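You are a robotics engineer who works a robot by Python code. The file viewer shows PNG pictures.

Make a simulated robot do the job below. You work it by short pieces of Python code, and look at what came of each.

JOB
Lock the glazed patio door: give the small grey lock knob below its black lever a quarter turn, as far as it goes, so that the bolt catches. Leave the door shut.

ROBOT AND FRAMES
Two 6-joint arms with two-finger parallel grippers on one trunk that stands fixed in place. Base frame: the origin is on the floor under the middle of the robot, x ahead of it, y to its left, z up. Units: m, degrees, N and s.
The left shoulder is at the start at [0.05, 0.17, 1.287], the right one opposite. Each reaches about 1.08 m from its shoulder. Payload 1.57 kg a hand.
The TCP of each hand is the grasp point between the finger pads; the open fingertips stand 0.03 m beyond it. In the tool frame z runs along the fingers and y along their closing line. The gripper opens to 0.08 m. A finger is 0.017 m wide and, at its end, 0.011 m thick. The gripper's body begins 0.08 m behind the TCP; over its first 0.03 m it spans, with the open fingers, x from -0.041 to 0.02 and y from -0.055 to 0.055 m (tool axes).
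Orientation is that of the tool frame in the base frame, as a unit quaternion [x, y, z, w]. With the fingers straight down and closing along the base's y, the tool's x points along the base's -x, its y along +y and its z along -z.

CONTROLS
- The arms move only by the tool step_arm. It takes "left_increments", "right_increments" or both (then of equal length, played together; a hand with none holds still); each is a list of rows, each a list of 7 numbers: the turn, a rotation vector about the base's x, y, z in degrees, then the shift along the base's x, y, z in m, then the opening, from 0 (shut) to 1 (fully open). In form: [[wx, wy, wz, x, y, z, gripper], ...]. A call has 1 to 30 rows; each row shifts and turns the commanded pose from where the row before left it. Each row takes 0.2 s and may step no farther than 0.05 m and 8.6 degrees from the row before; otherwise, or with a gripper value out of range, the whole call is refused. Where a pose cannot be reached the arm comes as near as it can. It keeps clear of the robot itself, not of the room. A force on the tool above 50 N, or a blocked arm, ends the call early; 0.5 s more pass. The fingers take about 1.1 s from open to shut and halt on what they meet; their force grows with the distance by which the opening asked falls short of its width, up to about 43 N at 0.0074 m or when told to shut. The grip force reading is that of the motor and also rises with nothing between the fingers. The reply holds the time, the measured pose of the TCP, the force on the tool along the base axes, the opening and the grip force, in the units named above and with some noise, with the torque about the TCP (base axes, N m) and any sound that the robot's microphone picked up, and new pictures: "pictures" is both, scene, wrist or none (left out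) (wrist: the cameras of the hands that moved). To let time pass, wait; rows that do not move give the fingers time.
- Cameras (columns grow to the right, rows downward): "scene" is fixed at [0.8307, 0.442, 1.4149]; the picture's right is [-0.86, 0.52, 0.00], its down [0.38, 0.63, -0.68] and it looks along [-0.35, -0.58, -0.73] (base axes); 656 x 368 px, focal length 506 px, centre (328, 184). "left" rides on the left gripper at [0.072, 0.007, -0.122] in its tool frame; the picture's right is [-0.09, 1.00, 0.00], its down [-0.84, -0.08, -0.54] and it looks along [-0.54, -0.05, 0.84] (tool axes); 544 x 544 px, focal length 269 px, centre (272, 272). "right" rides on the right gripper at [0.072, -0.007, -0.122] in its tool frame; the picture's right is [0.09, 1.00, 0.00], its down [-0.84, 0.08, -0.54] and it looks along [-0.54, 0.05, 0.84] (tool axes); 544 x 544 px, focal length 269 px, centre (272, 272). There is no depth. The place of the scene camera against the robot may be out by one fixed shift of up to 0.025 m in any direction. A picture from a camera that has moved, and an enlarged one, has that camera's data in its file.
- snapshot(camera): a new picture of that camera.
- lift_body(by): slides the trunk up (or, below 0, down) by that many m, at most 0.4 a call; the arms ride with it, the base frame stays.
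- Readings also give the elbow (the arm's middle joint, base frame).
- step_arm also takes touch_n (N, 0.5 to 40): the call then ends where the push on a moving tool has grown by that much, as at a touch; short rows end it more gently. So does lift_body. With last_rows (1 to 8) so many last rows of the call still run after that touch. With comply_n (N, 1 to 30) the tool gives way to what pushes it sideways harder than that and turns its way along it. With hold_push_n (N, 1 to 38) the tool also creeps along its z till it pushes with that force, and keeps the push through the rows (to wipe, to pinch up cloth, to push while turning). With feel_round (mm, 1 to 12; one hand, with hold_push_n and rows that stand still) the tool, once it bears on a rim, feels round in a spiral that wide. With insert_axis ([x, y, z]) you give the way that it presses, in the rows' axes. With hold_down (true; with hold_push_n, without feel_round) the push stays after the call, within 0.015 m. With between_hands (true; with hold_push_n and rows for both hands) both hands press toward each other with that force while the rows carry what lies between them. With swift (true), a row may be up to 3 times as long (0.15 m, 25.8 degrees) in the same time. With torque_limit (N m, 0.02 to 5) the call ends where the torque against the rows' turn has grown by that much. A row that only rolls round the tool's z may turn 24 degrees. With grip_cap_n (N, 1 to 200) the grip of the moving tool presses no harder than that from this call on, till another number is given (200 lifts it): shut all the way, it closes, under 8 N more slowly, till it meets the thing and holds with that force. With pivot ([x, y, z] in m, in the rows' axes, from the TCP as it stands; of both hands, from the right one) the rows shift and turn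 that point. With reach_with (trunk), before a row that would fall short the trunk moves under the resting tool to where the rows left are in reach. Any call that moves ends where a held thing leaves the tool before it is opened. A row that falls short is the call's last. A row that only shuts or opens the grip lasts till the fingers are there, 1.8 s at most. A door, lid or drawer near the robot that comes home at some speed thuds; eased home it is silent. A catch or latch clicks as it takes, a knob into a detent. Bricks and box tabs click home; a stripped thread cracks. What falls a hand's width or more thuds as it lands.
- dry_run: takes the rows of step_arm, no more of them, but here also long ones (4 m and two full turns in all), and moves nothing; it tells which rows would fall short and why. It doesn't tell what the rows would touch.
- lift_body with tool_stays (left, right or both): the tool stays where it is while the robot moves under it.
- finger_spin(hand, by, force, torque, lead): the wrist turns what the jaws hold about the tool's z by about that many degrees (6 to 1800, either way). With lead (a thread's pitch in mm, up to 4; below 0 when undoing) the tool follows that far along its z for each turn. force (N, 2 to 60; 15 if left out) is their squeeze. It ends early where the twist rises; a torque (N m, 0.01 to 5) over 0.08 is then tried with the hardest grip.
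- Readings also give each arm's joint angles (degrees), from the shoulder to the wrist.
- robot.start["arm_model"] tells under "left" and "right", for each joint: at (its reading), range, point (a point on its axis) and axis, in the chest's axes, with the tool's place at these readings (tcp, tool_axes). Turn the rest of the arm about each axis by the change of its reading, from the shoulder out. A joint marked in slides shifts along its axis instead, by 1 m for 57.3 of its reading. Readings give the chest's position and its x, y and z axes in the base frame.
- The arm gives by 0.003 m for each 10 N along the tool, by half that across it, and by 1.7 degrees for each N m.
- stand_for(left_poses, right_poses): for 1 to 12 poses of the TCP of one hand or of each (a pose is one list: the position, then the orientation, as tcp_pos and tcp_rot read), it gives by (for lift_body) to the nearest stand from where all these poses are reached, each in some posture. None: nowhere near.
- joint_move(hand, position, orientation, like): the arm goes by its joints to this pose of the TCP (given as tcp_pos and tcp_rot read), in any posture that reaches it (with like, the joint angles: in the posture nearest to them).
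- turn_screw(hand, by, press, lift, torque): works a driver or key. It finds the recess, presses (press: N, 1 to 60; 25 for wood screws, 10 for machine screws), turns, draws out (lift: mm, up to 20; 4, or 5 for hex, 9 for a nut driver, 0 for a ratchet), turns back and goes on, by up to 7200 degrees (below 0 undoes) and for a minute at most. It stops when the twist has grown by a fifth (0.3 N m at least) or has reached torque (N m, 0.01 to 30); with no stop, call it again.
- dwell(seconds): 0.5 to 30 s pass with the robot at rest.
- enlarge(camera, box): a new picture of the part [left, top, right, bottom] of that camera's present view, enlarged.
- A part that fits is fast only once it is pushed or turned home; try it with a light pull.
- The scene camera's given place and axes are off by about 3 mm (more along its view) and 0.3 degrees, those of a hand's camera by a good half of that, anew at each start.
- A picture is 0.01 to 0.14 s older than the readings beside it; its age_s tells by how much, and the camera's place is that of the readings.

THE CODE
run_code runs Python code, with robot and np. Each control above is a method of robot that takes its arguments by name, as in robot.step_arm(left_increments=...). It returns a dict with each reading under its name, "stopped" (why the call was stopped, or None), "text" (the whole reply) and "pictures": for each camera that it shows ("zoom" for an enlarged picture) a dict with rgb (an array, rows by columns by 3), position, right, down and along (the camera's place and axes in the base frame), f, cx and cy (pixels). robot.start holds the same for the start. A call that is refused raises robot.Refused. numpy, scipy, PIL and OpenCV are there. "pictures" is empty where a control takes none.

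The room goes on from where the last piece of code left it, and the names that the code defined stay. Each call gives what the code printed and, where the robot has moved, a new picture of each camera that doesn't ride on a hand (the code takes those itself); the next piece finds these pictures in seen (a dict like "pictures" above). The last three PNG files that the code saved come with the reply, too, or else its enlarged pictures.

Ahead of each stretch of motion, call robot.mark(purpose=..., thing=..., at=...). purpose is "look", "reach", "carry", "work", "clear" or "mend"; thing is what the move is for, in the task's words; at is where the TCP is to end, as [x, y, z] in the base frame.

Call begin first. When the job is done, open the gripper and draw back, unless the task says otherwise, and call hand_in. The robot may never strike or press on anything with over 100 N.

Request:
begin()

```text
The code runs in /workdir/runs/start0.
time: 0.0
left_tcp_pos: [0.6512, 0.1703, 1.0668]
left_tcp_rot: [0.0, 1.0, -0.001, 0.0]
left_contact_force: [0.2, -0.4, -0.3]
left_wrist_torque: [0.0, 0.0, -0.02]
left_finger_gap: 0.0798
left_gripper_force: 0.1
left_joint angles: [0.0, 0.0, 5.5, 6.0, 0.0, -90.0, 0.0]
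left_elbow: [0.5528, 0.1724, 1.2872]
right_tcp_pos: [0.4585, -0.1466, 1.0673]
right_tcp_rot: [0.0, 1.0, 0.0, 0.0]
right_contact_force: [-0.7, -0.1, 0.6]
right_wrist_torque: [0.01, 0.0, -0.02]
right_finger_gap: 0.0801
right_gripper_force: 0.0
right_joint angles: [-3.3, 0.0, 0.2, 0.2, 0.0, -90.0, 3.3]
right_elbow: [0.3584, -0.1501, 1.2863]
trunk travel left (down, up): [-0.792, 0.178]
chest position: [0.0, 0.0007, 1.2876]
chest axes: [[1.0, 0.0, -0.0003], [0.0, 1.0, 0.0], [0.0003, 0.0, 1.0]]
at 0 s; pictures: scene
```

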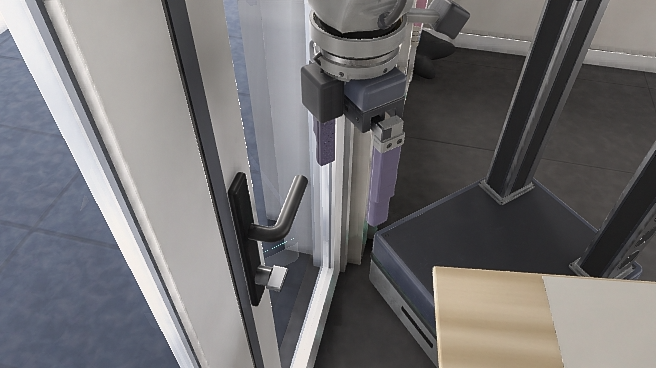

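```python
from PIL import Image
import json
print(robot.start.keys())
print(json.dumps(robot.start["arm_model"],default=lambda o: np.array(o).tolist()))
P={}
for c in ["scene","left","right"]:
    r=robot.snapshot(camera=c)
    p=r["pictures"][c]; P[c]=p
    print(c,{k:v for k,v in p.items() if k!="rgb"})
    if c!="scene": Image.fromarray(p["rgb"]).save(c+".png")
r=robot.enlarge(camera="scene",box=[200,160,340,320])
Z=r["pictures"]["zoom"]; print({k:v for k,v in Z.items() if k!="rgb"},Z["rgb"].shape)
Image.fromarray(Z["rgb"]).save("z.png")
```

```text
dict_keys(['stopped', 'text', 'time', 'left_tcp_pos', 'left_tcp_rot', 'left_contact_force', 'left_wrist_torque', 'left_finger_gap', 'left_gripper_force', 'left_joint angles', 'left_elbow', 'right_tcp_pos', 'right_tcp_rot', 'right_contact_force', 'right_wrist_torque', 'right_finger_gap', 'right_gripper_force', 'right_joint angles', 'right_elbow', 'trunk travel left (down, up)', 'chest position', 'chest axes', 'pictures', 'arm_model'])
{"left": {"at": [0.0, 0.0, 5.52, 5.97, 0.0, -90.0, 0.0], "range": [[-107.0, 107.0], [0.0, 0.0], [0.0, 14.0], [0.0, 14.0], [-164.0, 164.0], [-115.0, 115.0], [-172.0, 172.0]], "point": [[0.0497, 0.17, -0.1093], [0.0496, 0.17, 0.0007], [0.426, 0.17, 0.0008], [0.5502, 0.17, 0.0009], [0.5502, 0.17, 0.0009], [0.6502, 0.17, 0.0009], [0.6502, 0.17, -0.0641]], "axis": [[-0.0003, 0.0, 1.0], [0.0, 0.0, 0.0], [1.0, 0.0, 0.0003], [1.0, 0.0, 0.0003], [-1.0, 0.0, -0.0003], [0.0, -1.0, -0.0001], [-0.0003, -0.0001, 1.0]], "slides": [false, false, true, true, false, false, false], "tcp": [0.6503, 0.17, -0.2191], "tool_axes": [[-1.0, 0.0, -0.0003], [0.0, 1.0, 0.0001], [0.0003, 0.0001, -1.0]]}, "right": {"at": [-3.27, 0.0, 0.23, 0.23, 0.0, -90.0, 3.27], "range": [[-107.0, 107.0], [0.0, 0.0], [0.0, 14.0], [0.0, 14.0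], [-164.0, 164.0], [-115.0, 115.0], [-172.0, 172.0]], "point": [[0.0497, -0.17, -0.1093], [0.0496, -0.17, 0.0007], [0.3332, -0.1539, 0.0008], [0.3573, -0.1525, 0.0008], [0.3573, -0.1525, 0.0008], [0.4571, -0.1468, 0.0008], [0.4572, -0.1468, -0.0642]], "axis": [[0.0003, 0.0, -1.0], [0.0, 0.0, 0.0], [0.9984, 0.057, 0.0003], [0.9984, 0.057, 0.0003], [0.9984, 0.057, 0.0003], [0.057, -0.9984, 0.0], [0.0003, 0.0, -1.0]], "slides": [false, false, true, true, false, false, false], "tcp": [0.4572, -0.1468, -0.2192], "tool_axes": [[-1.0, 0.0, -0.0003], [0.0, 1.0, 0.0], [0.0003, 0.0, -1.0]]}}
scene {'position': array([0.8307, 0.442 , 1.4149]), 'right': array([-0.8551,  0.5185,  0.    ]), 'down': array([ 0.3791,  0.6253, -0.6821]), 'along': array([-0.3537, -0.5833, -0.7312]), 'f': 505.5, 'cx': 328.0, 'cy': 184.0, 'age_s': 0.095}
left {'position': array([0.5801, 0.1773, 1.1891]), 'right': array([ 9.240e-02,  9.958e-01, -1.000e-04]), 'down': array([ 0.836 , -0.0775,  0.5432]), 'along': array([ 0.5408, -0.0503, -0.8397]), 'f': 268.7, 'cx': 272.0, 'cy': 272.0, 'age_s': 0.043}
right {'position': array([ 0.3847, -0.1531,  1.188 ]), 'right': array([-9.250e-02,  9.958e-01,  1.000e-04]), 'down': array([0.8366, 0.0776, 0.5422]), 'along': array([ 0.5399,  0.0503, -0.8402]), 'f': 268.7, 'cx': 272.0, 'cy': 272.0, 'age_s': 0.038}
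{'position': array([0.8307, 0.442 , 1.4149]), 'right': array([-0.8551,  0.5185,  0.    ]), 'down': array([ 0.3791,  0.6253, -0.6821]), 'along': array([-0.3537, -0.5833, -0.7312]), 'f': 1162.7, 'cx': 461.4, 'cy': 55.2, 'age_s': 0.095} (368, 656, 3)
at 0 s; pictures: left.png, right.png, z.png
```

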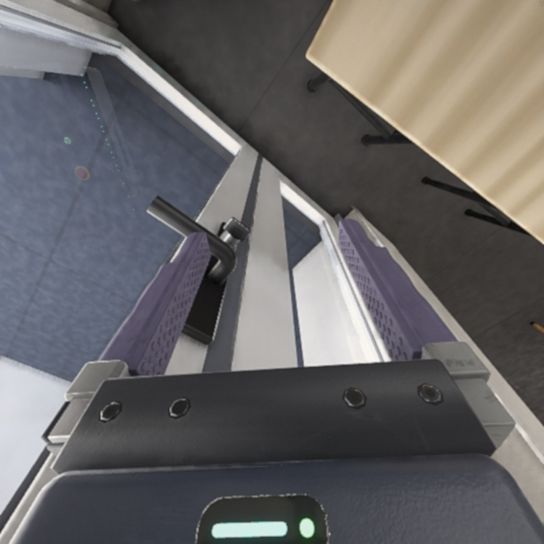

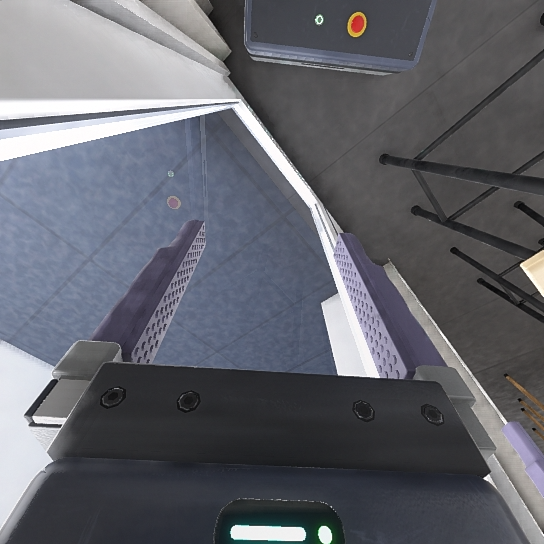

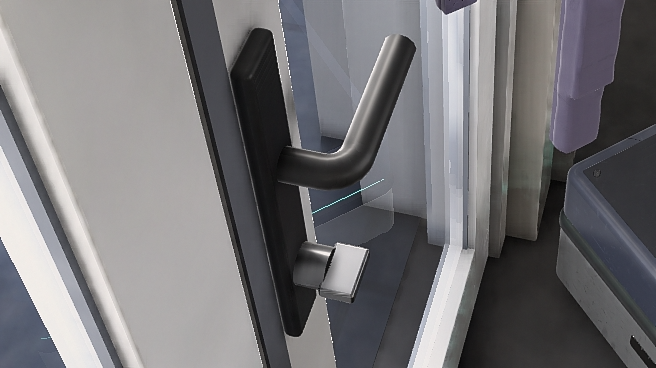

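```python
def zoom(cam,box,name):
    r=robot.enlarge(camera=cam,box=box)
    Z=r["pictures"]["zoom"]; print({k:v for k,v in Z.items() if k!="rgb"},Z["rgb"].shape)
    Image.fromarray(Z["rgb"]).save(name+".png"); return Z
Zs=zoom("scene",[215,250,325,311],"zs")
Zl=zoom("left",[190,195,280,285],"zl")
Zl2=zoom("left",[130,170,310,350],"zl2")
```

```text
{'position': array([0.8307, 0.442 , 1.4149]), 'right': array([-0.8551,  0.5185,  0.    ]), 'down': array([ 0.3791,  0.6253, -0.6821]), 'along': array([-0.3537, -0.5833, -0.7312]), 'f': 3014.8, 'cx': 673.9, 'cy': -391.5, 'age_s': 0.095} (368, 656, 3)
{'position': array([0.5801, 0.1773, 1.1891]), 'right': array([ 9.240e-02,  9.958e-01, -1.000e-04]), 'down': array([ 0.836 , -0.0775,  0.5432]), 'along': array([ 0.5408, -0.0503, -0.8397]), 'f': 1624.1, 'cx': 495.6, 'cy': 465.4, 'age_s': 0.043} (544, 544, 3)
{'position': array([0.5801, 0.1773, 1.1891]), 'right': array([ 9.240e-02,  9.958e-01, -1.000e-04]), 'down': array([ 0.836 , -0.0775,  0.5432]), 'along': array([ 0.5408, -0.0503, -0.8397]), 'f': 812.0, 'cx': 429.2, 'cy': 308.3, 'age_s': 0.043} (544, 544, 3)
at 0 s; pictures: zs.png, zl.png, zl2.png
```

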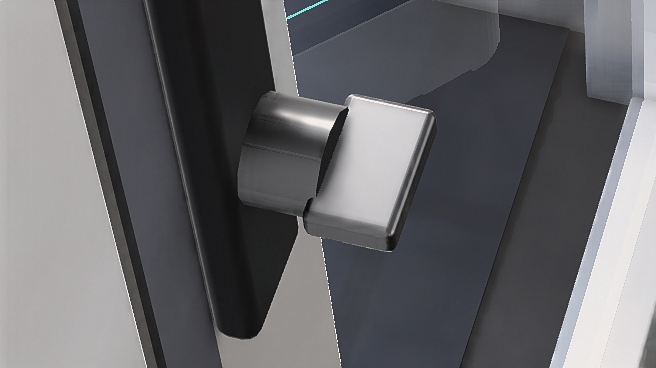

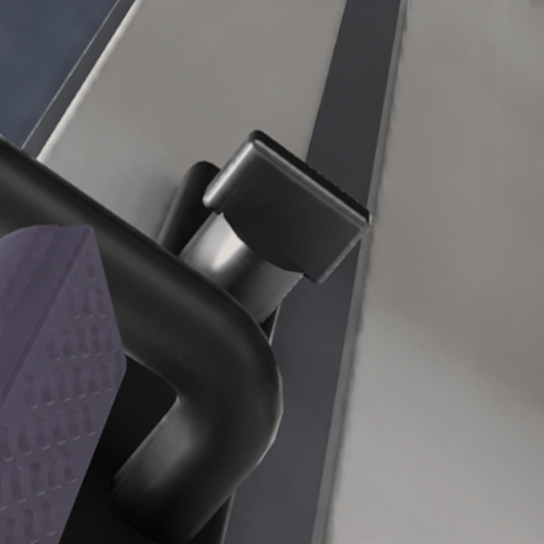

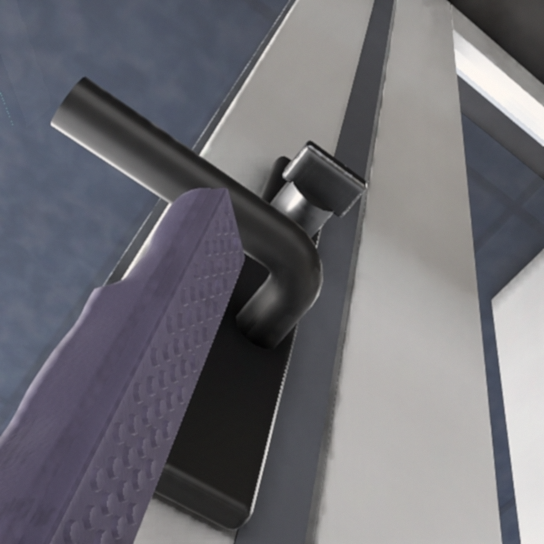

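```python
def ray(p,u,v):
    d=p["along"]+p["right"]*(u-p["cx"])/p["f"]+p["down"]*(v-p["cy"])/p["f"]
    return np.array(p["position"]),d/np.linalg.norm(d)
def tri(*obs):
    A=np.zeros((3,3));b=np.zeros(3);R=[ray(*o) for o in obs]
    for o,d in R:
        M=np.eye(3)-np.outer(d,d);A+=M;b+=M@o
    x=np.linalg.solve(A,b)
    return x,[float(np.linalg.norm(np.cross(x-o,d))) for o,d in R]
def proj(p,x):
    d=np.array(x)-p["position"];z=d@p["along"]
    return np.array([p["cx"]+p["f"]*(d@p["right"])/z,p["cy"]+p["f"]*(d@p["down"])/z])
def onz(p,u,v,z):
    o,d=ray(p,u,v);return o+d*(z-o[2])/d[2]
np.set_printoptions(precision=4,suppress=True)
C=[]
for a,b in [((350,95),(205,203)),((435,112),(252,138)),((392,238),(369,222)),((305,220),(320,283))]:
    x,e=tri((Zs,*a),(Zl,*b));C.append(x);print(x,e)
C=np.array(C)
for i in range(4):
    d=C[(i+1)%4]-C[i];print(d,np.linalg.norm(d),np.degrees(np.arctan2(d[1],d[0])))
print("lever end",tri((Z,400,40),(Zl2,68,100)))
print("plate top near corner",tri((Z,235,68),(Zl2,240,525)))
# door floor lines
for nm,p,pts in [("left",P["left"],[(120,32),(245,143)]),("left",P["left"],[(280,175),(335,222)]),("right",P["right"],[(240,97),(318,200)])]:
    a,b=[onz(p,*q,0.0) for q in pts];d=b-a;print(nm,a,b,np.degrees(np.arctan2(d[1],d[0])))
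# lever
a=onz(Zl2,84,78,1.0);b=onz(Zl2,290,222,1.0);d=b-a;print(np.degrees(np.arctan2(d[1],d[0])))
a=onz(Z,415,45,1.0);b=onz(Z,372,160,1.0);d=b-a;print(np.degrees(np.arctan2(d[1],d[0])))
Image.fromarray(P["scene"]["rgb"]).resize((1312,736),Image.LANCZOS).save("s.png")
Image.fromarray(P["left"]["rgb"]).resize((1088,1088),Image.LANCZOS).save("l.png")
Image.fromarray(P["right"]["rgb"]).resize((1088,1088),Image.LANCZOS).save("r.png")
```

```text
[0.7055 0.1074 0.891 ] [0.0005201858721719061, 0.0005201858721719179]
[0.6927 0.1195 0.8909] [5.947279818699298e-05, 5.9472798187024873e-05]
[0.7134 0.1395 0.888 ] [0.00022763836602886567, 0.00022763836602899323]
[0.7263 0.1272 0.8881] [0.0002252795134843519, 0.00022527951348437475]
[-0.0129  0.0121 -0.0001] 0.017652524580813577 136.75318070687226
[ 0.0208  0.0199 -0.0029] 0.02892745270000702 43.84661939118388
[ 0.0129 -0.0122  0.0001] 0.017750132318812274 -43.6098352848668
[-0.0208 -0.0198  0.0029] 0.028825339686421998 -136.35941828027956
lever end (array([0.6421, 0.0741, 0.9816]), [0.0028229709181882092, 0.002822970918188039])
plate top near corner (array([0.7385, 0.1095, 1.0452]), [0.004990521102356698, 0.00499052110235674])
left [ 0.3484 -0.3113  0.    ] [0.7207 0.055  0.    ] 44.53313688333742
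left [0.8576 0.1857 0.    ] [1.0944 0.427  0.    ] 45.54986298409853
right [ 0.3907 -0.2714  0.    ] [0.7462 0.088  0.    ] 45.31111141372834
44.67740246632862
45.060844327321696
at 0 s; pictures: s.png, l.png, r.png
```

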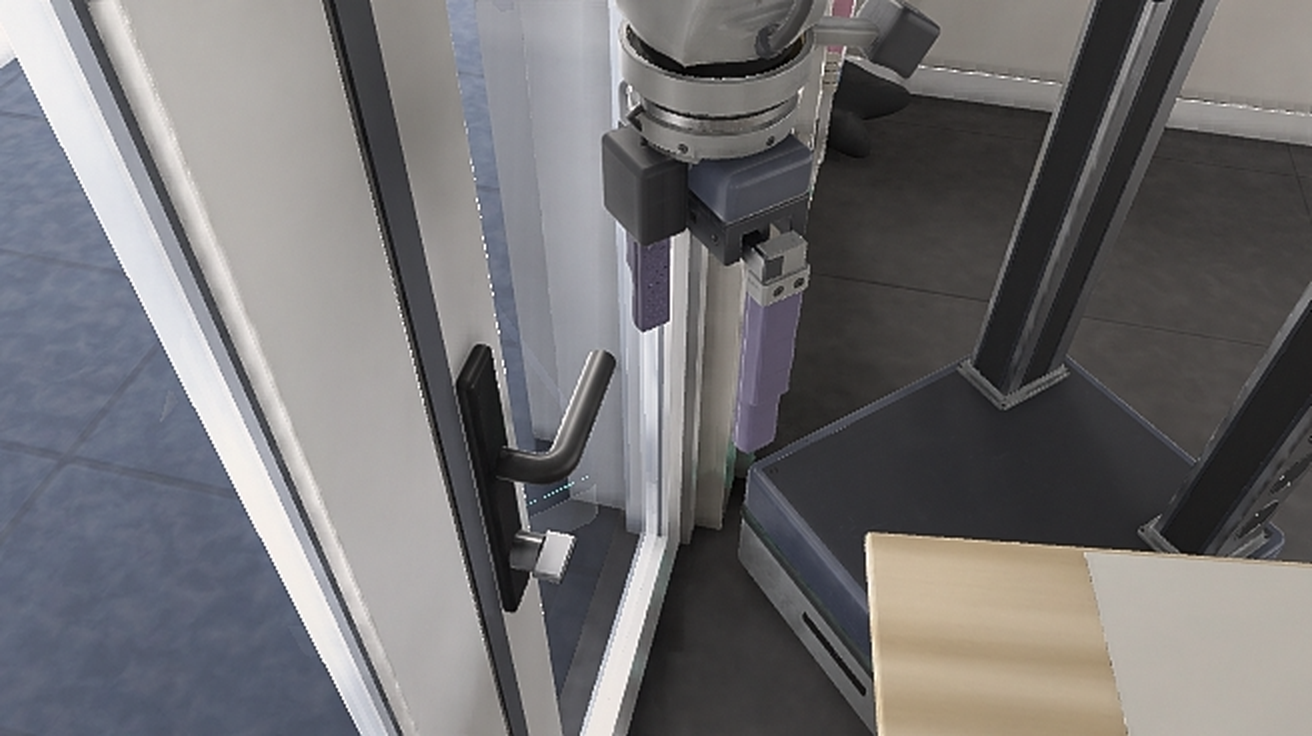

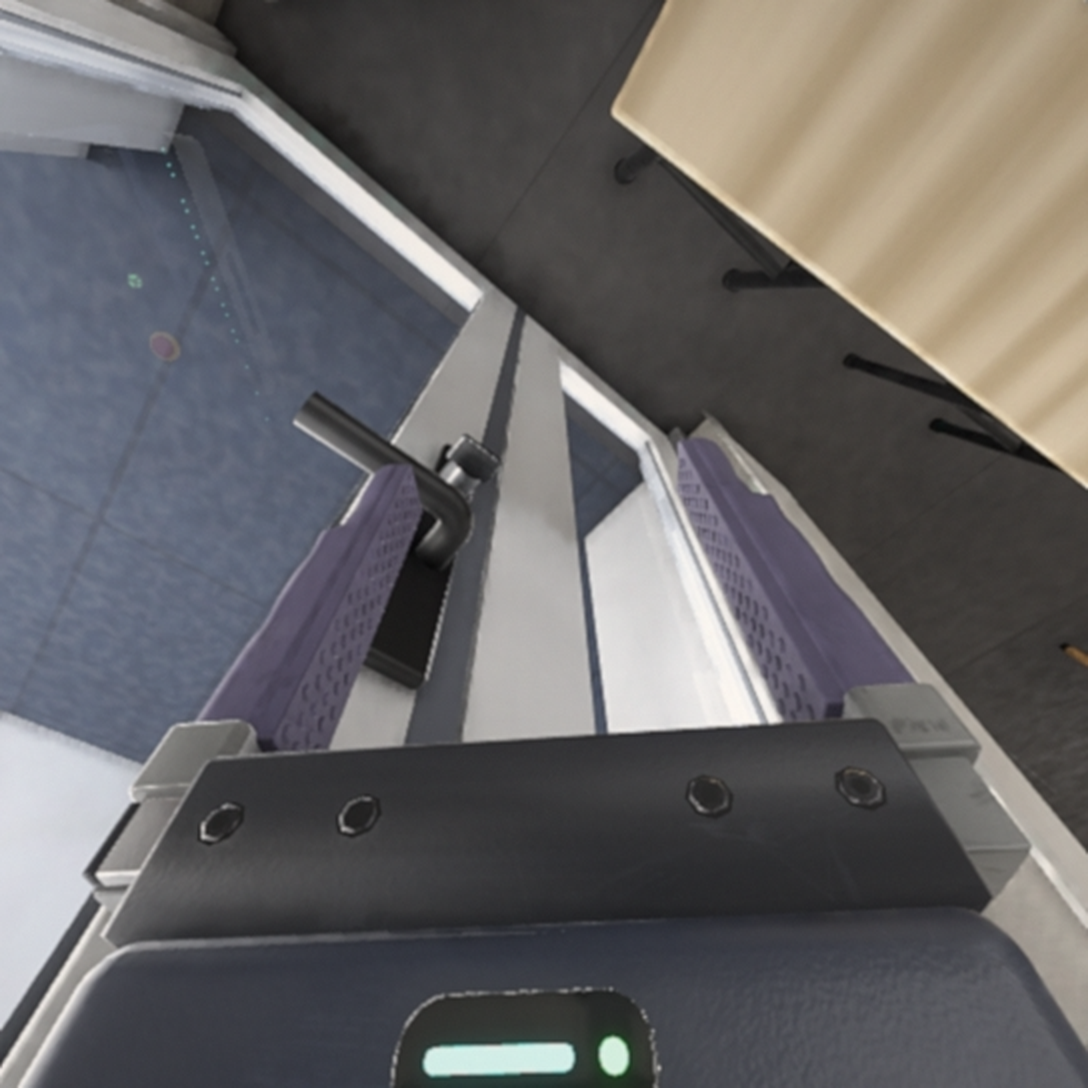

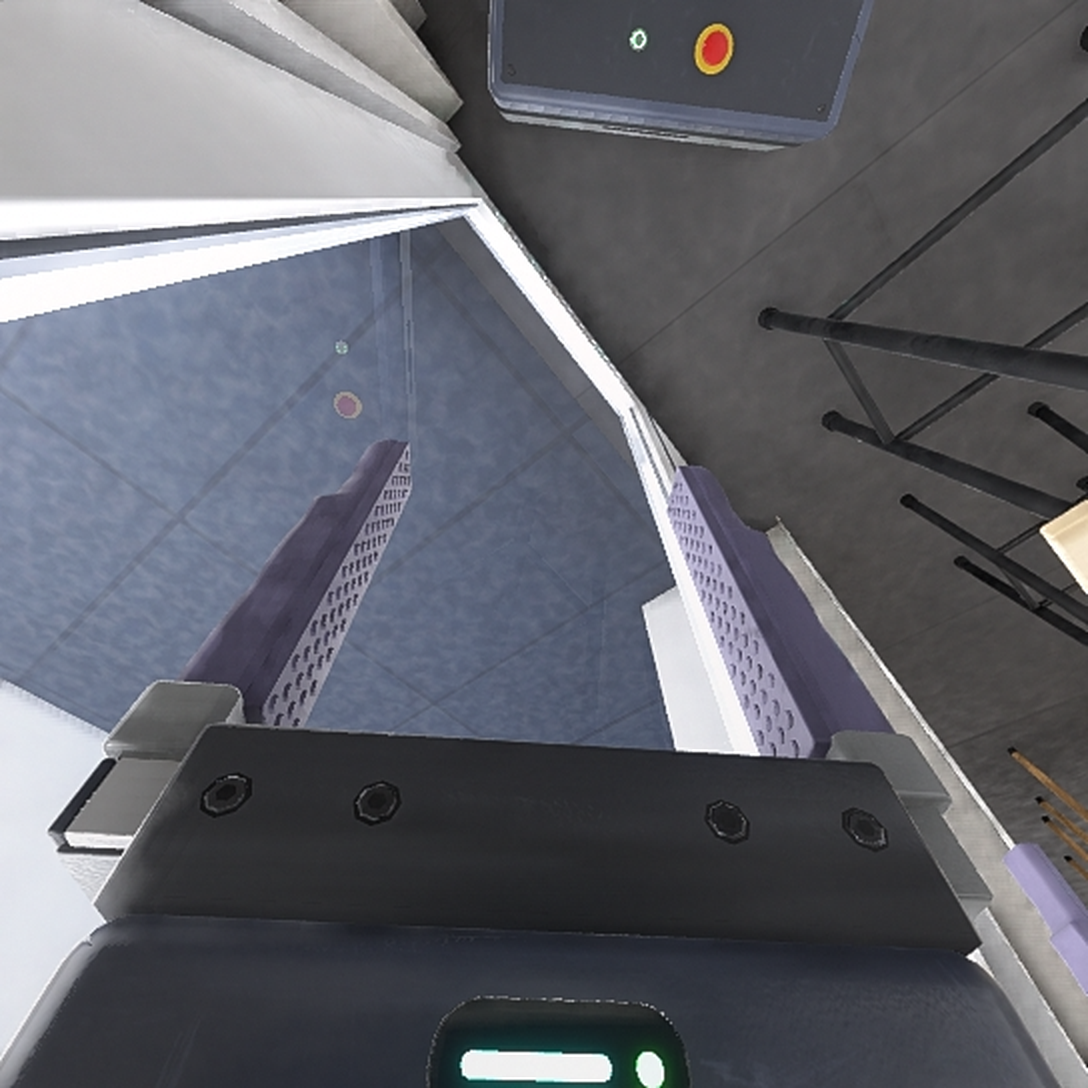

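```python
print("table corner",tri((P["left"],306,55),(P["right"],520.5,264)),tri((P["left"],306,55),(P["right"],520.5,264),(P["scene"],433,267)))
tz=tri((P["left"],306,55),(P["right"],520.5,264))[0][2]
for q in [(333,0),(544,235)]: print(onz(P["left"],*q,tz))
for q in [(656,282),(438,368),(542,276),(560,368)]: print(onz(P["scene"],*q,tz))
# fingertips in scene
for s in (1,-1):
    print(proj(P["scene"],[0.6512,0.1703+s*0.045,1.0368]))
print("glass corner",tri((P["left"],119,49),(P["right"],238,103)))
print("leg",tri((P["left"],312,86),(P["right"],383,160)),tri((P["left"],366,140),(P["right"],415,211)))
from scipy.spatial.transform import Rotation as Rot
n=np.array([1,-1,0])/2**.5; t=np.array([1,1,0])/2**.5; up=np.array([0,0,1.])
K=np.array([0.7095,0.1234,0.885])
for nm,x in [("cam +t",t),("cam -t",-t),("cam up",up),("cam down",-up)]:
    R=np.c_[x,np.cross(n,x),n];q=Rot.from_matrix(R).as_quat()
    print(nm,q,robot.stand_for(left_poses=[list(K-0.02*n)+list(q),list(K-0.1*n)+list(q)])["text"])
Zf=zoom("scene",[280,110,430,240],"zf")
```

```text
table corner (array([0.548 , 0.213 , 0.8639]), [0.0009978553196550305, 0.0009978553196548395]) (array([0.5424, 0.2068, 0.8777]), [0.008903135971425549, 0.0057810350898334795, 0.009204128801720692])
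[0.5135 0.2368 0.8639]
[0.7647 0.5216 0.8639]
[0.2978 0.3618 0.8639]
[0.6047 0.3054 0.8639]
[0.4141 0.281  0.8639]
[0.4886 0.3758 0.8639]
[366.4823 235.4911]
[317.6735 176.1201]
glass corner (array([ 0.411 , -0.2645,  0.1526]), [0.004590840502389883, 0.004590840502389958])
leg (array([ 0.556 ,  0.3262, -0.0029]), [0.0004994943564380947, 0.0004994943564381009]) (array([0.7534, 0.5363, 0.0077]), [0.0001707101549197951, 0.00017071015491980517])
cam +t [0.6533 0.2706 0.2706 0.6533] by: None
cam -t [-0.2706  0.6533 -0.6533  0.2706] by: None
cam up [ 0.6533 -0.2706  0.6533  0.2706] by: None
cam down [ 0.2706  0.6533 -0.2706  0.6533] by: None
{'position': array([0.8307, 0.442 , 1.4149]), 'right': array([-0.8551,  0.5185,  0.    ]), 'down': array([ 0.3791,  0.6253, -0.6821]), 'along': array([-0.3537, -0.5833, -0.7312]), 'f': 1431.1, 'cx': 251.6, 'cy': 209.5, 'age_s': 0.095} (368, 656, 3)
at 0 s; pictures: scene, zf.png
```

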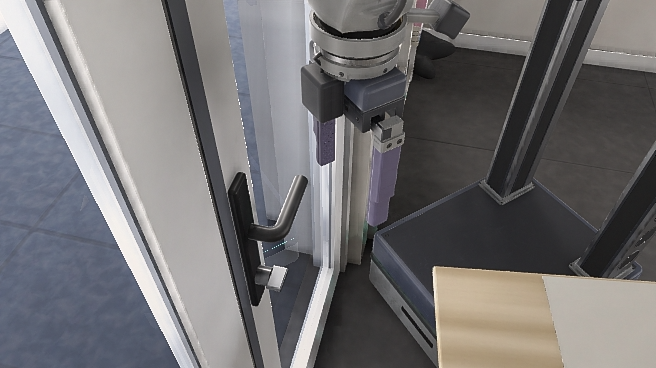

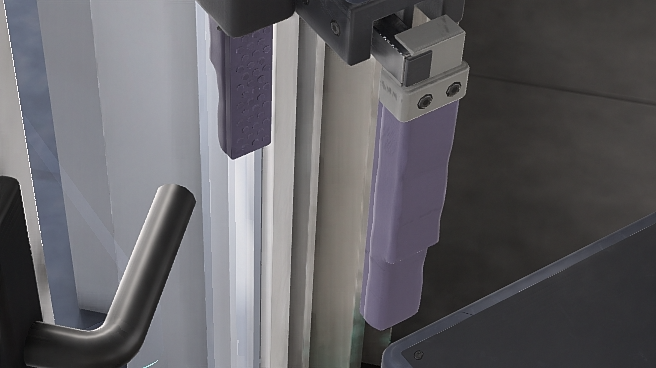

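```python
Ta=zoom("scene",[390,235,500,296],"ta")
Tb=zoom("left",[270,10,360,100],"tb")
Tc=zoom("right",[454,220,544,310],"tc")
```

```text
{'position': array([0.8307, 0.442 , 1.4149]), 'right': array([-0.8551,  0.5185,  0.    ]), 'down': array([ 0.3791,  0.6253, -0.6821]), 'along': array([-0.3537, -0.5833, -0.7312]), 'f': 3014.8, 'cx': -369.7, 'cy': -302.0, 'age_s': 0.095} (368, 656, 3)
{'position': array([0.5801, 0.1773, 1.1891]), 'right': array([ 0.0924,  0.9958, -0.0001]), 'down': array([ 0.836 , -0.0775,  0.5432]), 'along': array([ 0.5408, -0.0503, -0.8397]), 'f': 1624.1, 'cx': 12.1, 'cy': 1583.6, 'age_s': 0.043} (544, 544, 3)
{'position': array([ 0.3847, -0.1531,  1.188 ]), 'right': array([-0.0925,  0.9958,  0.0001]), 'down': array([0.8366, 0.0776, 0.5422]), 'along': array([ 0.5399,  0.0503, -0.8402]), 'f': 1624.1, 'cx': -1100.1, 'cy': 314.3, 'age_s': 0.038} (544, 544, 3)
at 0 s; pictures: ta.png, tb.png, tc.png
```

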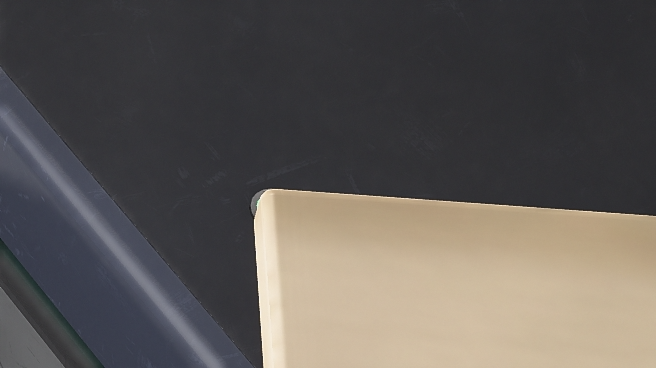

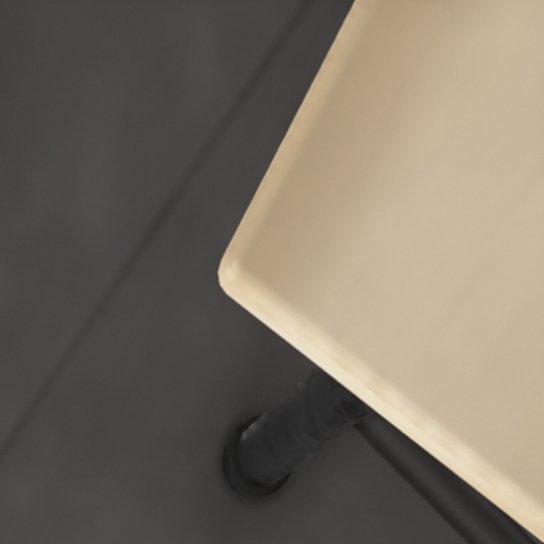

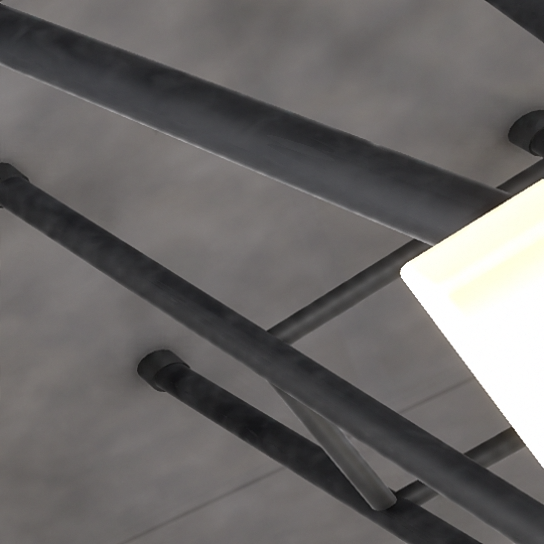

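```python
Ga=zoom("scene",[290,220,420,293],"ga")
Gb=zoom("left",[70,0,160,90],"gb")
Gc=zoom("right",[190,30,290,130],"gc")
```

```text
{'position': array([0.8307, 0.442 , 1.4149]), 'right': array([-0.8551,  0.5185,  0.    ]), 'down': array([ 0.3791,  0.6253, -0.6821]), 'along': array([-0.3537, -0.5833, -0.7312]), 'f': 2548.5, 'cx': 191.9, 'cy': -181.5, 'age_s': 0.095} (368, 656, 3)
{'position': array([0.5801, 0.1773, 1.1891]), 'right': array([ 0.0924,  0.9958, -0.0001]), 'down': array([ 0.836 , -0.0775,  0.5432]), 'along': array([ 0.5408, -0.0503, -0.8397]), 'f': 1624.1, 'cx': 1221.0, 'cy': 1644.1, 'age_s': 0.043} (544, 544, 3)
{'position': array([ 0.3847, -0.1531,  1.188 ]), 'right': array([-0.0925,  0.9958,  0.0001]), 'down': array([0.8366, 0.0776, 0.5422]), 'along': array([ 0.5399,  0.0503, -0.8402]), 'f': 1461.6, 'cx': 446.1, 'cy': 1316.5, 'age_s': 0.038} (544, 544, 3)
at 0 s; pictures: ga.png, gb.png, gc.png
```

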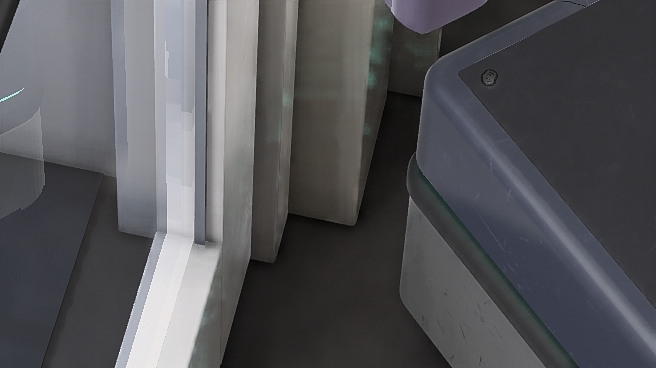

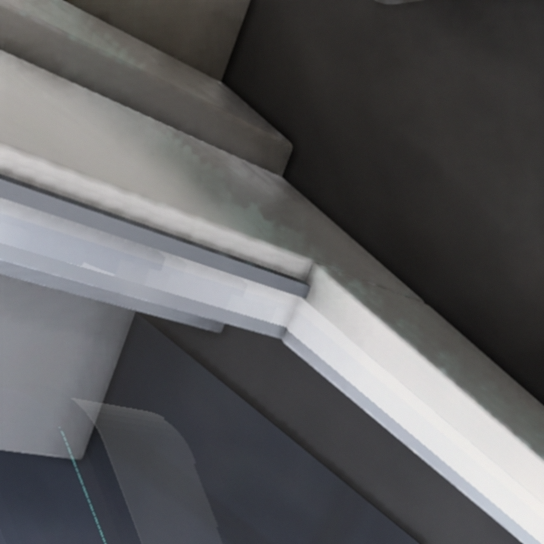

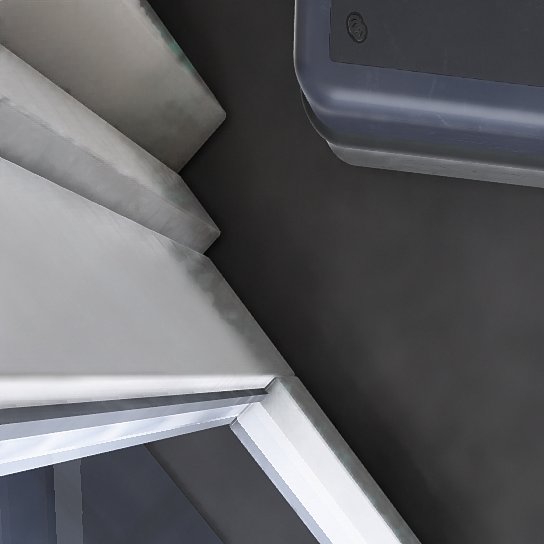

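```python
Fa=zoom("scene",[270,135,380,196],"fa")
Fb=zoom("left",[135,180,225,270],"fb")
Fc=zoom("scene",[325,180,435,241],"fc")
```

```text
{'position': array([0.8307, 0.442 , 1.4149]), 'right': array([-0.8551,  0.5185,  0.    ]), 'down': array([ 0.3791,  0.6253, -0.6821]), 'along': array([-0.3537, -0.5833, -0.7312]), 'f': 3014.8, 'cx': 345.9, 'cy': 294.3, 'age_s': 0.095} (368, 656, 3)
{'position': array([0.5801, 0.1773, 1.1891]), 'right': array([ 0.0924,  0.9958, -0.0001]), 'down': array([ 0.836 , -0.0775,  0.5432]), 'along': array([ 0.5408, -0.0503, -0.8397]), 'f': 1624.1, 'cx': 828.1, 'cy': 556.1, 'age_s': 0.043} (544, 544, 3)
{'position': array([0.8307, 0.442 , 1.4149]), 'right': array([-0.8551,  0.5185,  0.    ]), 'down': array([ 0.3791,  0.6253, -0.6821]), 'along': array([-0.3537, -0.5833, -0.7312]), 'f': 3014.8, 'cx': 17.9, 'cy': 26.0, 'age_s': 0.095} (368, 656, 3)
at 0 s; pictures: fa.png, fb.png, fc.png
```

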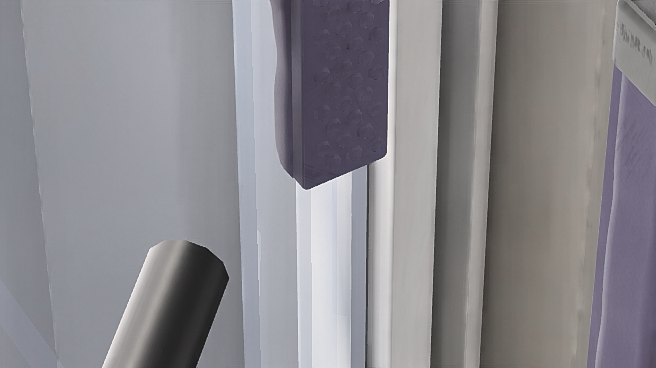

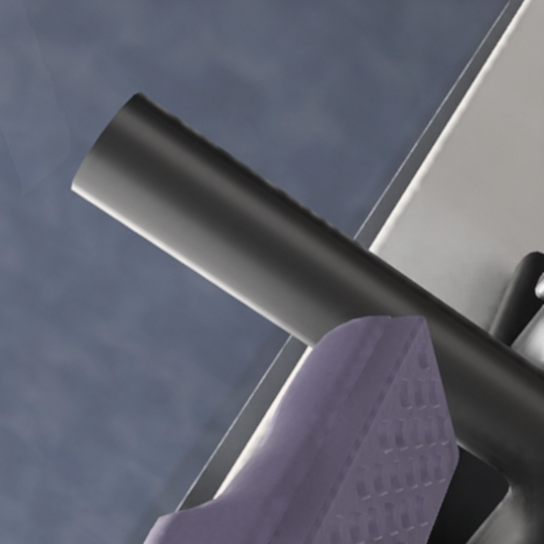

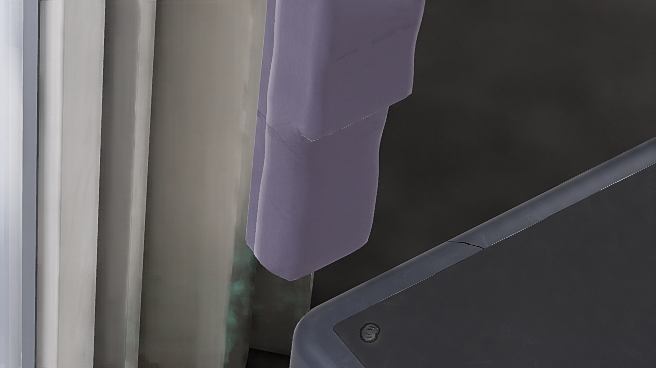

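```python
from scipy.optimize import least_squares
OBS={
"f1":[("s",Fa,305,190),("l",Fb,459,450)],
"f2":[("s",Fa,388,154),("l",Fb,425,316)],
"tab":[("s",Ta,271,194),("l",Tb,231,271)],
"gi":[("s",Ga,221,247),("l",Gb,315,262),("r",Gc,277,377)],
"go":[("s",Ga,157,233),("l",Gb,282,339),("r",Gc,230,425)],
"ff":[("s",Ga,274,263),("l",Gb,293,147),("r",Gc,221,233)],
"wf":[("s",Ga,355,225),("r",Gc,227,116)],
"sc":[("s",Ga,489,77),("r",Gc,356,27)],
"k0":[("s",Zs,352,97),("l",Zl,207,202)],
"k1":[("s",Zs,431,114),("l",Zl,253,140)],
"k2":[("s",Zs,390,236),("l",Zl,366,223)],
"k3":[("s",Zs,307,219),("l",Zl,319,281)],
"lev":[("s",Fa,188,265),("l",Fb,106,141)],
}
def adj(p,c):
    R=Rot.from_rotvec(c[3:]).as_matrix();q=dict(p);q["position"]=p["position"]+c[:3]
    for k in("right","down","along"):q[k]=R@p[k]
    return q
names=list(OBS)
X0=np.array([tri(*[o[1:] for o in OBS[k]])[0] for k in names])
def res(v):
    c={"s":v[:6],"l":v[6:12],"r":v[12:18]};X=v[18:].reshape(-1,3);r=[]
    for k,x in zip(names,X):
        for cam,p,u,w in OBS[k]:
            r+=list((proj(adj(p,c[cam]),x)-[u,w])/2.5)
    r+=list(v[:3]/0.015)+list(v[3:6]/np.radians(.3))
    for j in(6,12): r+=list(v[j:j+3]/0.0018)+list(v[j+3:j+6]/np.radians(.18))
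    r+=list(((X[0]+X[1])/2-[0.6512,0.1304,1.0368])/0.001)
    r+=[X[names.index("ff")][2]/0.004,X[names.index("wf")][2]/0.004]
    return np.array(r)
s=least_squares(res,np.r_[np.zeros(18),X0.ravel()])
print(s.cost,s.x[:18].reshape(3,6))
cov=np.linalg.inv(s.jac.T@s.jac);sd=np.sqrt(np.diag(cov))
X=dict(zip(names,s.x[18:].reshape(-1,3)))
for k,e in zip(names,sd[18:].reshape(-1,3)):print(k,X[k],e,"n,t:",round(X[k]@n,4),round(X[k]@t,4))
cs,cl,cr=s.x[:6],s.x[6:12],s.x[12:18]
print(proj(adj(Tc,cr),X["tab"]))
```

```text
2.2530529654153235 [[ 0.0098  0.0004 -0.0162  0.0014 -0.001   0.0003]
 [-0.0013  0.0003 -0.0001  0.0004  0.0022 -0.0009]
 [ 0.0005 -0.0002 -0.     -0.0007 -0.0017  0.0003]]
f1 [0.6595 0.1303 1.0365] [0.0009 0.0009 0.001 ] n,t: 0.3742 0.5584
f2 [0.6434 0.1305 1.0373] [0.0009 0.0009 0.001 ] n,t: 0.3626 0.5472
tab [0.5481 0.2137 0.8756] [0.0013 0.0012 0.0025] n,t: 0.2365 0.5387
gi [ 0.3981 -0.2549  0.1452] [0.0025 0.003  0.0048] n,t: 0.4617 0.1013
go [ 0.4253 -0.2826  0.1457] [0.0025 0.0031 0.0048] n,t: 0.5006 0.1009
ff [ 0.3244 -0.3079 -0.0005] [0.0028 0.0031 0.0035] n,t: 0.4472 0.0117
wf [ 0.2638 -0.3046  0.0004] [0.003  0.0032 0.0035] n,t: 0.4019 -0.0288
sc [ 0.251  -0.2103  0.2575] [0.0026 0.0027 0.0044] n,t: 0.3261 0.0288
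k0 [0.7138 0.1026 0.8648] [0.0013 0.0012 0.0023] n,t: 0.4322 0.5773
k1 [0.7013 0.1146 0.8639] [0.0012 0.0011 0.0023] n,t: 0.4149 0.5769
k2 [0.7223 0.1359 0.8638] [0.0014 0.0011 0.0024] n,t: 0.4146 0.6068
k3 [0.735  0.1237 0.8641] [0.0015 0.0011 0.0024] n,t: 0.4323 0.6072
lev [0.648  0.0622 0.9503] [0.001  0.0013 0.0017] n,t: 0.4142 0.5022
[444.3446 292.9175]
at 0 s; pictures: none, as the robot has not moved
```

```python
K=0.4235*n+0.592*t+0.860*up;print(K)
for dz in (-0.02,-0.05,-0.1,-0.2,0.05):
    print(dz,robot.dry_run(left_increments=[[0,0,0,0,0,dz,1]])["text"])
def pose(theta,phi,back=0.022,camside=-1):
    # theta: lean within the paddle plane (wrist toward -t), phi: turn about n (negative = anticlockwise seen from inside)
    th=np.radians(theta);z=np.cos(th)*n+np.sin(th)*t;x=camside*(np.cos(th)*t-np.sin(th)*n)
    R=Rot.from_rotvec(np.radians(phi)*n).as_matrix()@np.c_[x,np.cross(z,x),z]
    return K-back*R[:,2],R
for th in (0,30,35,45):
  for ph in (0,-45,-90):
    p,R=pose(th,ph);print(th,ph,p,"wrist",p-0.22*R[:,2],robot.stand_for(left_poses=[list(p)+list(Rot.from_matrix(R).as_quat())])["text"])
```

```text
[0.7181 0.1191 0.86  ]
-0.02 left hand would fall short: row 1 (row 1: the arm can't take that pose from this posture; short by 0.02 m and 0.0 degrees; no clear posture reaches the last pose from here; with reach_with the robot looks for a place from which the rows are in reach)
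-0.05 left hand would fall short: row 1 (row 1: the arm can't take that pose from this posture; short by 0.049 m and 0.0 degrees; the last pose is in reach with the trunk moved by -0.05 m; with reach_with the robot looks for a place from which the rows are in reach)
-0.1 left hand would fall short: row 1 (row 1: the arm can't take that pose from this posture; short by 0.099 m and 0.0 degrees; the last pose is in reach with the trunk moved by -0.1 m; with reach_with the robot looks for a place from which the rows are in reach)
-0.2 left hand would fall short: row 1 (row 1: the arm can't take that pose from this posture; short by 0.199 m and 0.0 degrees; the last pose is in reach with the trunk moved by -0.2 m; with reach_with the robot looks for a place from which the rows are in reach)
0.05 left hand would fall short: row 1 (row 1: the arm can't take that pose from this posture; short by 0.051 m and 0.0 degrees; the last pose is in reach with the trunk moved by 0.05 m; with reach_with the robot looks for a place from which the rows are in reach)
0 0 [0.7025 0.1347 0.86  ] wrist [0.5469 0.2903 0.86  ] by: None
0 -45 [0.7025 0.1347 0.86  ] wrist [0.5469 0.2903 0.86  ] by: None
0 -90 [0.7025 0.1347 0.86  ] wrist [0.5469 0.2903 0.86  ] by: None
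30 0 [0.6968 0.1248 0.86  ] wrist [0.4843 0.1818 0.86  ] by: None
30 -45 [0.6991 0.1271 0.8678] wrist [0.5094 0.2068 0.9456] by: None
30 -90 [0.7046 0.1326 0.871 ] wrist [0.5699 0.2673 0.981 ] by: None
35 0 [0.6964 0.123  0.86  ] wrist [0.4797 0.1612 0.86  ] by: None
35 -45 [0.699  0.1256 0.8689] wrist [0.5085 0.1899 0.9582] by: None
35 -90 [0.7053 0.1319 0.8726] wrist [0.5779 0.2593 0.9988] by: None
45 0 [0.6961 0.1191 0.86  ] wrist [0.4761 0.1191 0.86  ] by: None
45 -45 [0.6993 0.1224 0.871 ] wrist [0.5115 0.1546 0.981 ] by: None
45 -90 [0.7071 0.1301 0.8756] wrist [0.5971 0.2401 1.0311] by: None
at 0 s; pictures: scene
```

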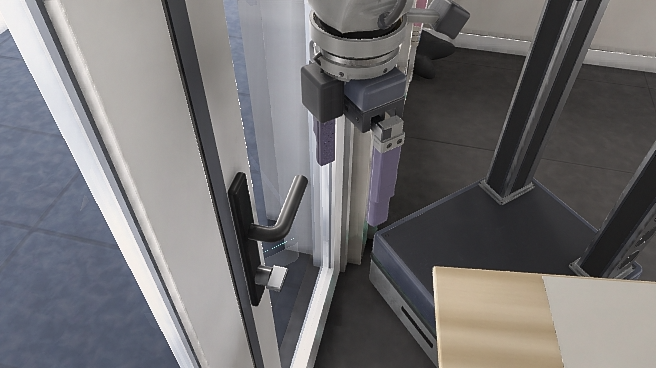

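```python
L0=adj(P["left"],cl);R0=adj(P["right"],cr);S0=adj(P["scene"],cs)
for a,b,c in [((67.3,140.3),(170.7,173.8),(319.3,19.8)),((82,173.3),(173.8,202.5),(357,24.5))]:
    m,e=tri((L0,*a),(R0,*b));real=onz(R0,*c,m[2]);d=m-real
    print(m,e,real,"glass n",(m+real)@n/2,"t",(m+real)@t/2,"dir",np.degrees(np.arctan2(d[1],d[0])))
Ha=zoom("scene",[230,0,500,152],"ha")
Hb=zoom("right",[0,300,180,480],"hb")
Hc=zoom("left",[380,300,544,464],"hc")
```

```text
[ 0.6273 -0.4701  0.2593] [0.00021904730260234636, 0.0002190473026024386] [ 0.2067 -0.0489  0.2593] glass n 0.47838534912607755 t 0.11136574131299048 dir -45.03600113265833
[ 0.7261 -0.4706  0.2596] [0.0007218608176429973, 0.0007218608176430509] [0.2066 0.0495 0.2596] glass n 0.4786248583292415 t 0.18088351974740405 dir -45.031834977404976
{'position': array([0.8307, 0.442 , 1.4149]), 'right': array([-0.8551,  0.5185,  0.    ]), 'down': array([ 0.3791,  0.6253, -0.6821]), 'along': array([-0.3537, -0.5833, -0.7312]), 'f': 1223.9, 'cx': 238.4, 'cy': 445.5, 'age_s': 0.095} (368, 656, 3)
{'position': array([ 0.3847, -0.1531,  1.188 ]), 'right': array([-0.0925,  0.9958,  0.0001]), 'down': array([0.8366, 0.0776, 0.5422]), 'along': array([ 0.5399,  0.0503, -0.8402]), 'f': 812.0, 'cx': 822.0, 'cy': -84.6, 'age_s': 0.038} (544, 544, 3)
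{'position': array([0.5801, 0.1773, 1.1891]), 'right': array([ 0.0924,  0.9958, -0.0001]), 'down': array([ 0.836 , -0.0775,  0.5432]), 'along': array([ 0.5408, -0.0503, -0.8397]), 'f': 891.2, 'cx': -358.2, 'cy': -92.9, 'age_s': 0.043} (544, 544, 3)
at 0 s; pictures: ha.png, hb.png, hc.png
```

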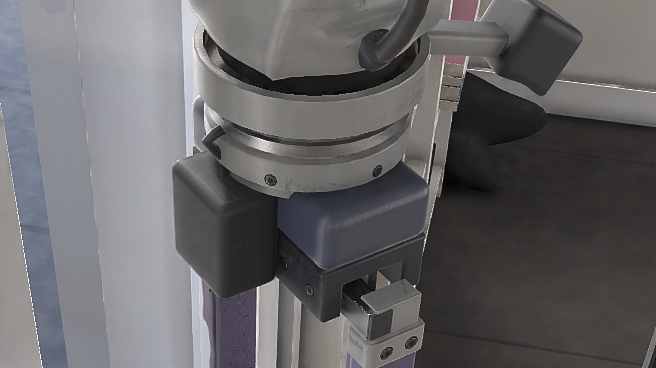

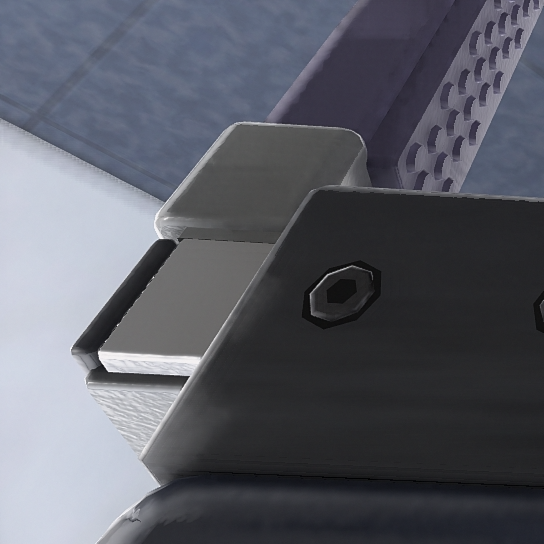

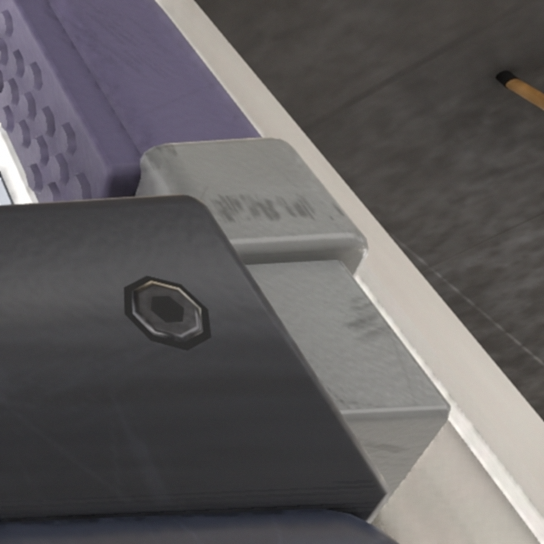

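```python
LW=0.22
def toolR(pitch,roll=0):
    a=np.radians(pitch);z=np.cos(a)*n-np.sin(a)*up;x=-t
    return np.c_[x,np.cross(z,x),z]@Rot.from_euler("z",roll,degrees=True).as_matrix()
def ease(N):
    v=np.sin(np.pi*(np.arange(N)+.5)/N)**.7;return np.r_[0,np.cumsum(v)/v.sum()]
def rows_w(W0,Ra,W1,Rb,g0,g1,N):
    rv=Rot.from_matrix(Rb@Ra.T).as_rotvec();S=ease(N);rows=[]
    pp=[W0+(W1-W0)*s+LW*(Rot.from_rotvec(rv*s).as_matrix()@Ra)[:,2] for s in S]
    for i in range(N): rows.append([float(v) for v in (*np.degrees(rv*(S[i+1]-S[i])),*(pp[i+1]-pp[i]),g0+(g1-g0)*S[i+1])])
    return rows
Rs=np.diag([-1.,1,-1]);Ws=np.array([0.6503,0.1703,1.2873])
R1=toolR(22);W1=(0.372-0.25*np.cos(np.radians(22)))*n+0.592*t+Ws[2]*up
rl=rows_w(Ws,Rs,W1,R1,1,0.5,14)
rr=[[0,0,0,float(-0.004*d),float(0.04*d),0,1] for d in np.diff(ease(14))]
print(W1,W1+LW*R1[:,2],max(np.linalg.norm(r[:3]) for r in rl),max(np.linalg.norm(r[3:6]) for r in rl))
print(robot.dry_run(left_increments=rl,right_increments=rr)["text"])
print(robot.dry_run(left_increments=rl+[[*map(float,-50*R1[:,2]),0,0,0,.5]]*2)["text"])
```

```text
[0.5177 0.3195 1.2873] [0.662  0.1752 1.2049] 8.047283915280683 0.019087382418335193
every row is in reach
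every row is in reach
at 0 s; pictures: scene
```

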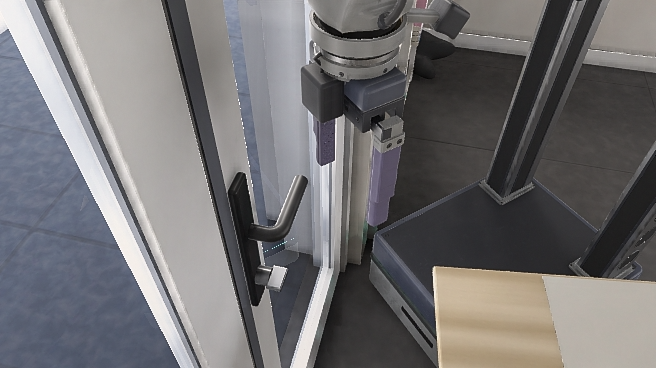

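```python
robot.mark(purpose="reach",thing="small grey lock knob",at=[0.699,0.138,0.870])
r=robot.step_arm(left_increments=rl,right_increments=rr,pictures="wrist")
print(r["text"]);P1=r["pictures"]
Image.fromarray(P1["left"]["rgb"]).save("l.png");Image.fromarray(P1["right"]["rgb"]).save("r.png")
```

```text
time: 3.8
left_tcp_pos: [0.6619, 0.1748, 1.2042]
left_tcp_rot: [-0.317, 0.765, -0.518, 0.215]
left_contact_force: [0.4, -0.2, 0.4]
left_wrist_torque: [0.0, 0.03, 0.01]
left_finger_gap: 0.0409
left_gripper_force: 0.1
left_joint angles: [17.7, 0.0, 2.4, 2.8, 65.6, -64.8, 11.0]
left_elbow: [0.4229, 0.2884, 1.2888]
right_tcp_pos: [0.4538, -0.1054, 1.0668]
right_tcp_rot: [0.0, 1.0, 0.0, 0.0]
right_contact_force: [-0.2, 0.4, -0.2]
right_wrist_torque: [0.0, 0.05, 0.03]
right_finger_gap: 0.0801
right_gripper_force: 0.0
right_joint angles: [-8.9, 0.0, 0.2, 0.2, 0.0, -90.0, 8.9]
right_elbow: [0.3542, -0.1211, 1.2882]
left joints allow a turn about the tool's z of: [180.0, -160.0]
right joints allow a turn about the tool's z of: [160.0, -180.0]
trunk travel left (down, up): [-0.792, 0.178]
chest position: [-0.0002, 0.001, 1.2876]
chest axes: [[1.0, 0.0, -0.0001], [0.0, 1.0, -0.0002], [0.0001, 0.0002, 1.0]]
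at 4 s; pictures: scene, l.png, r.png
```

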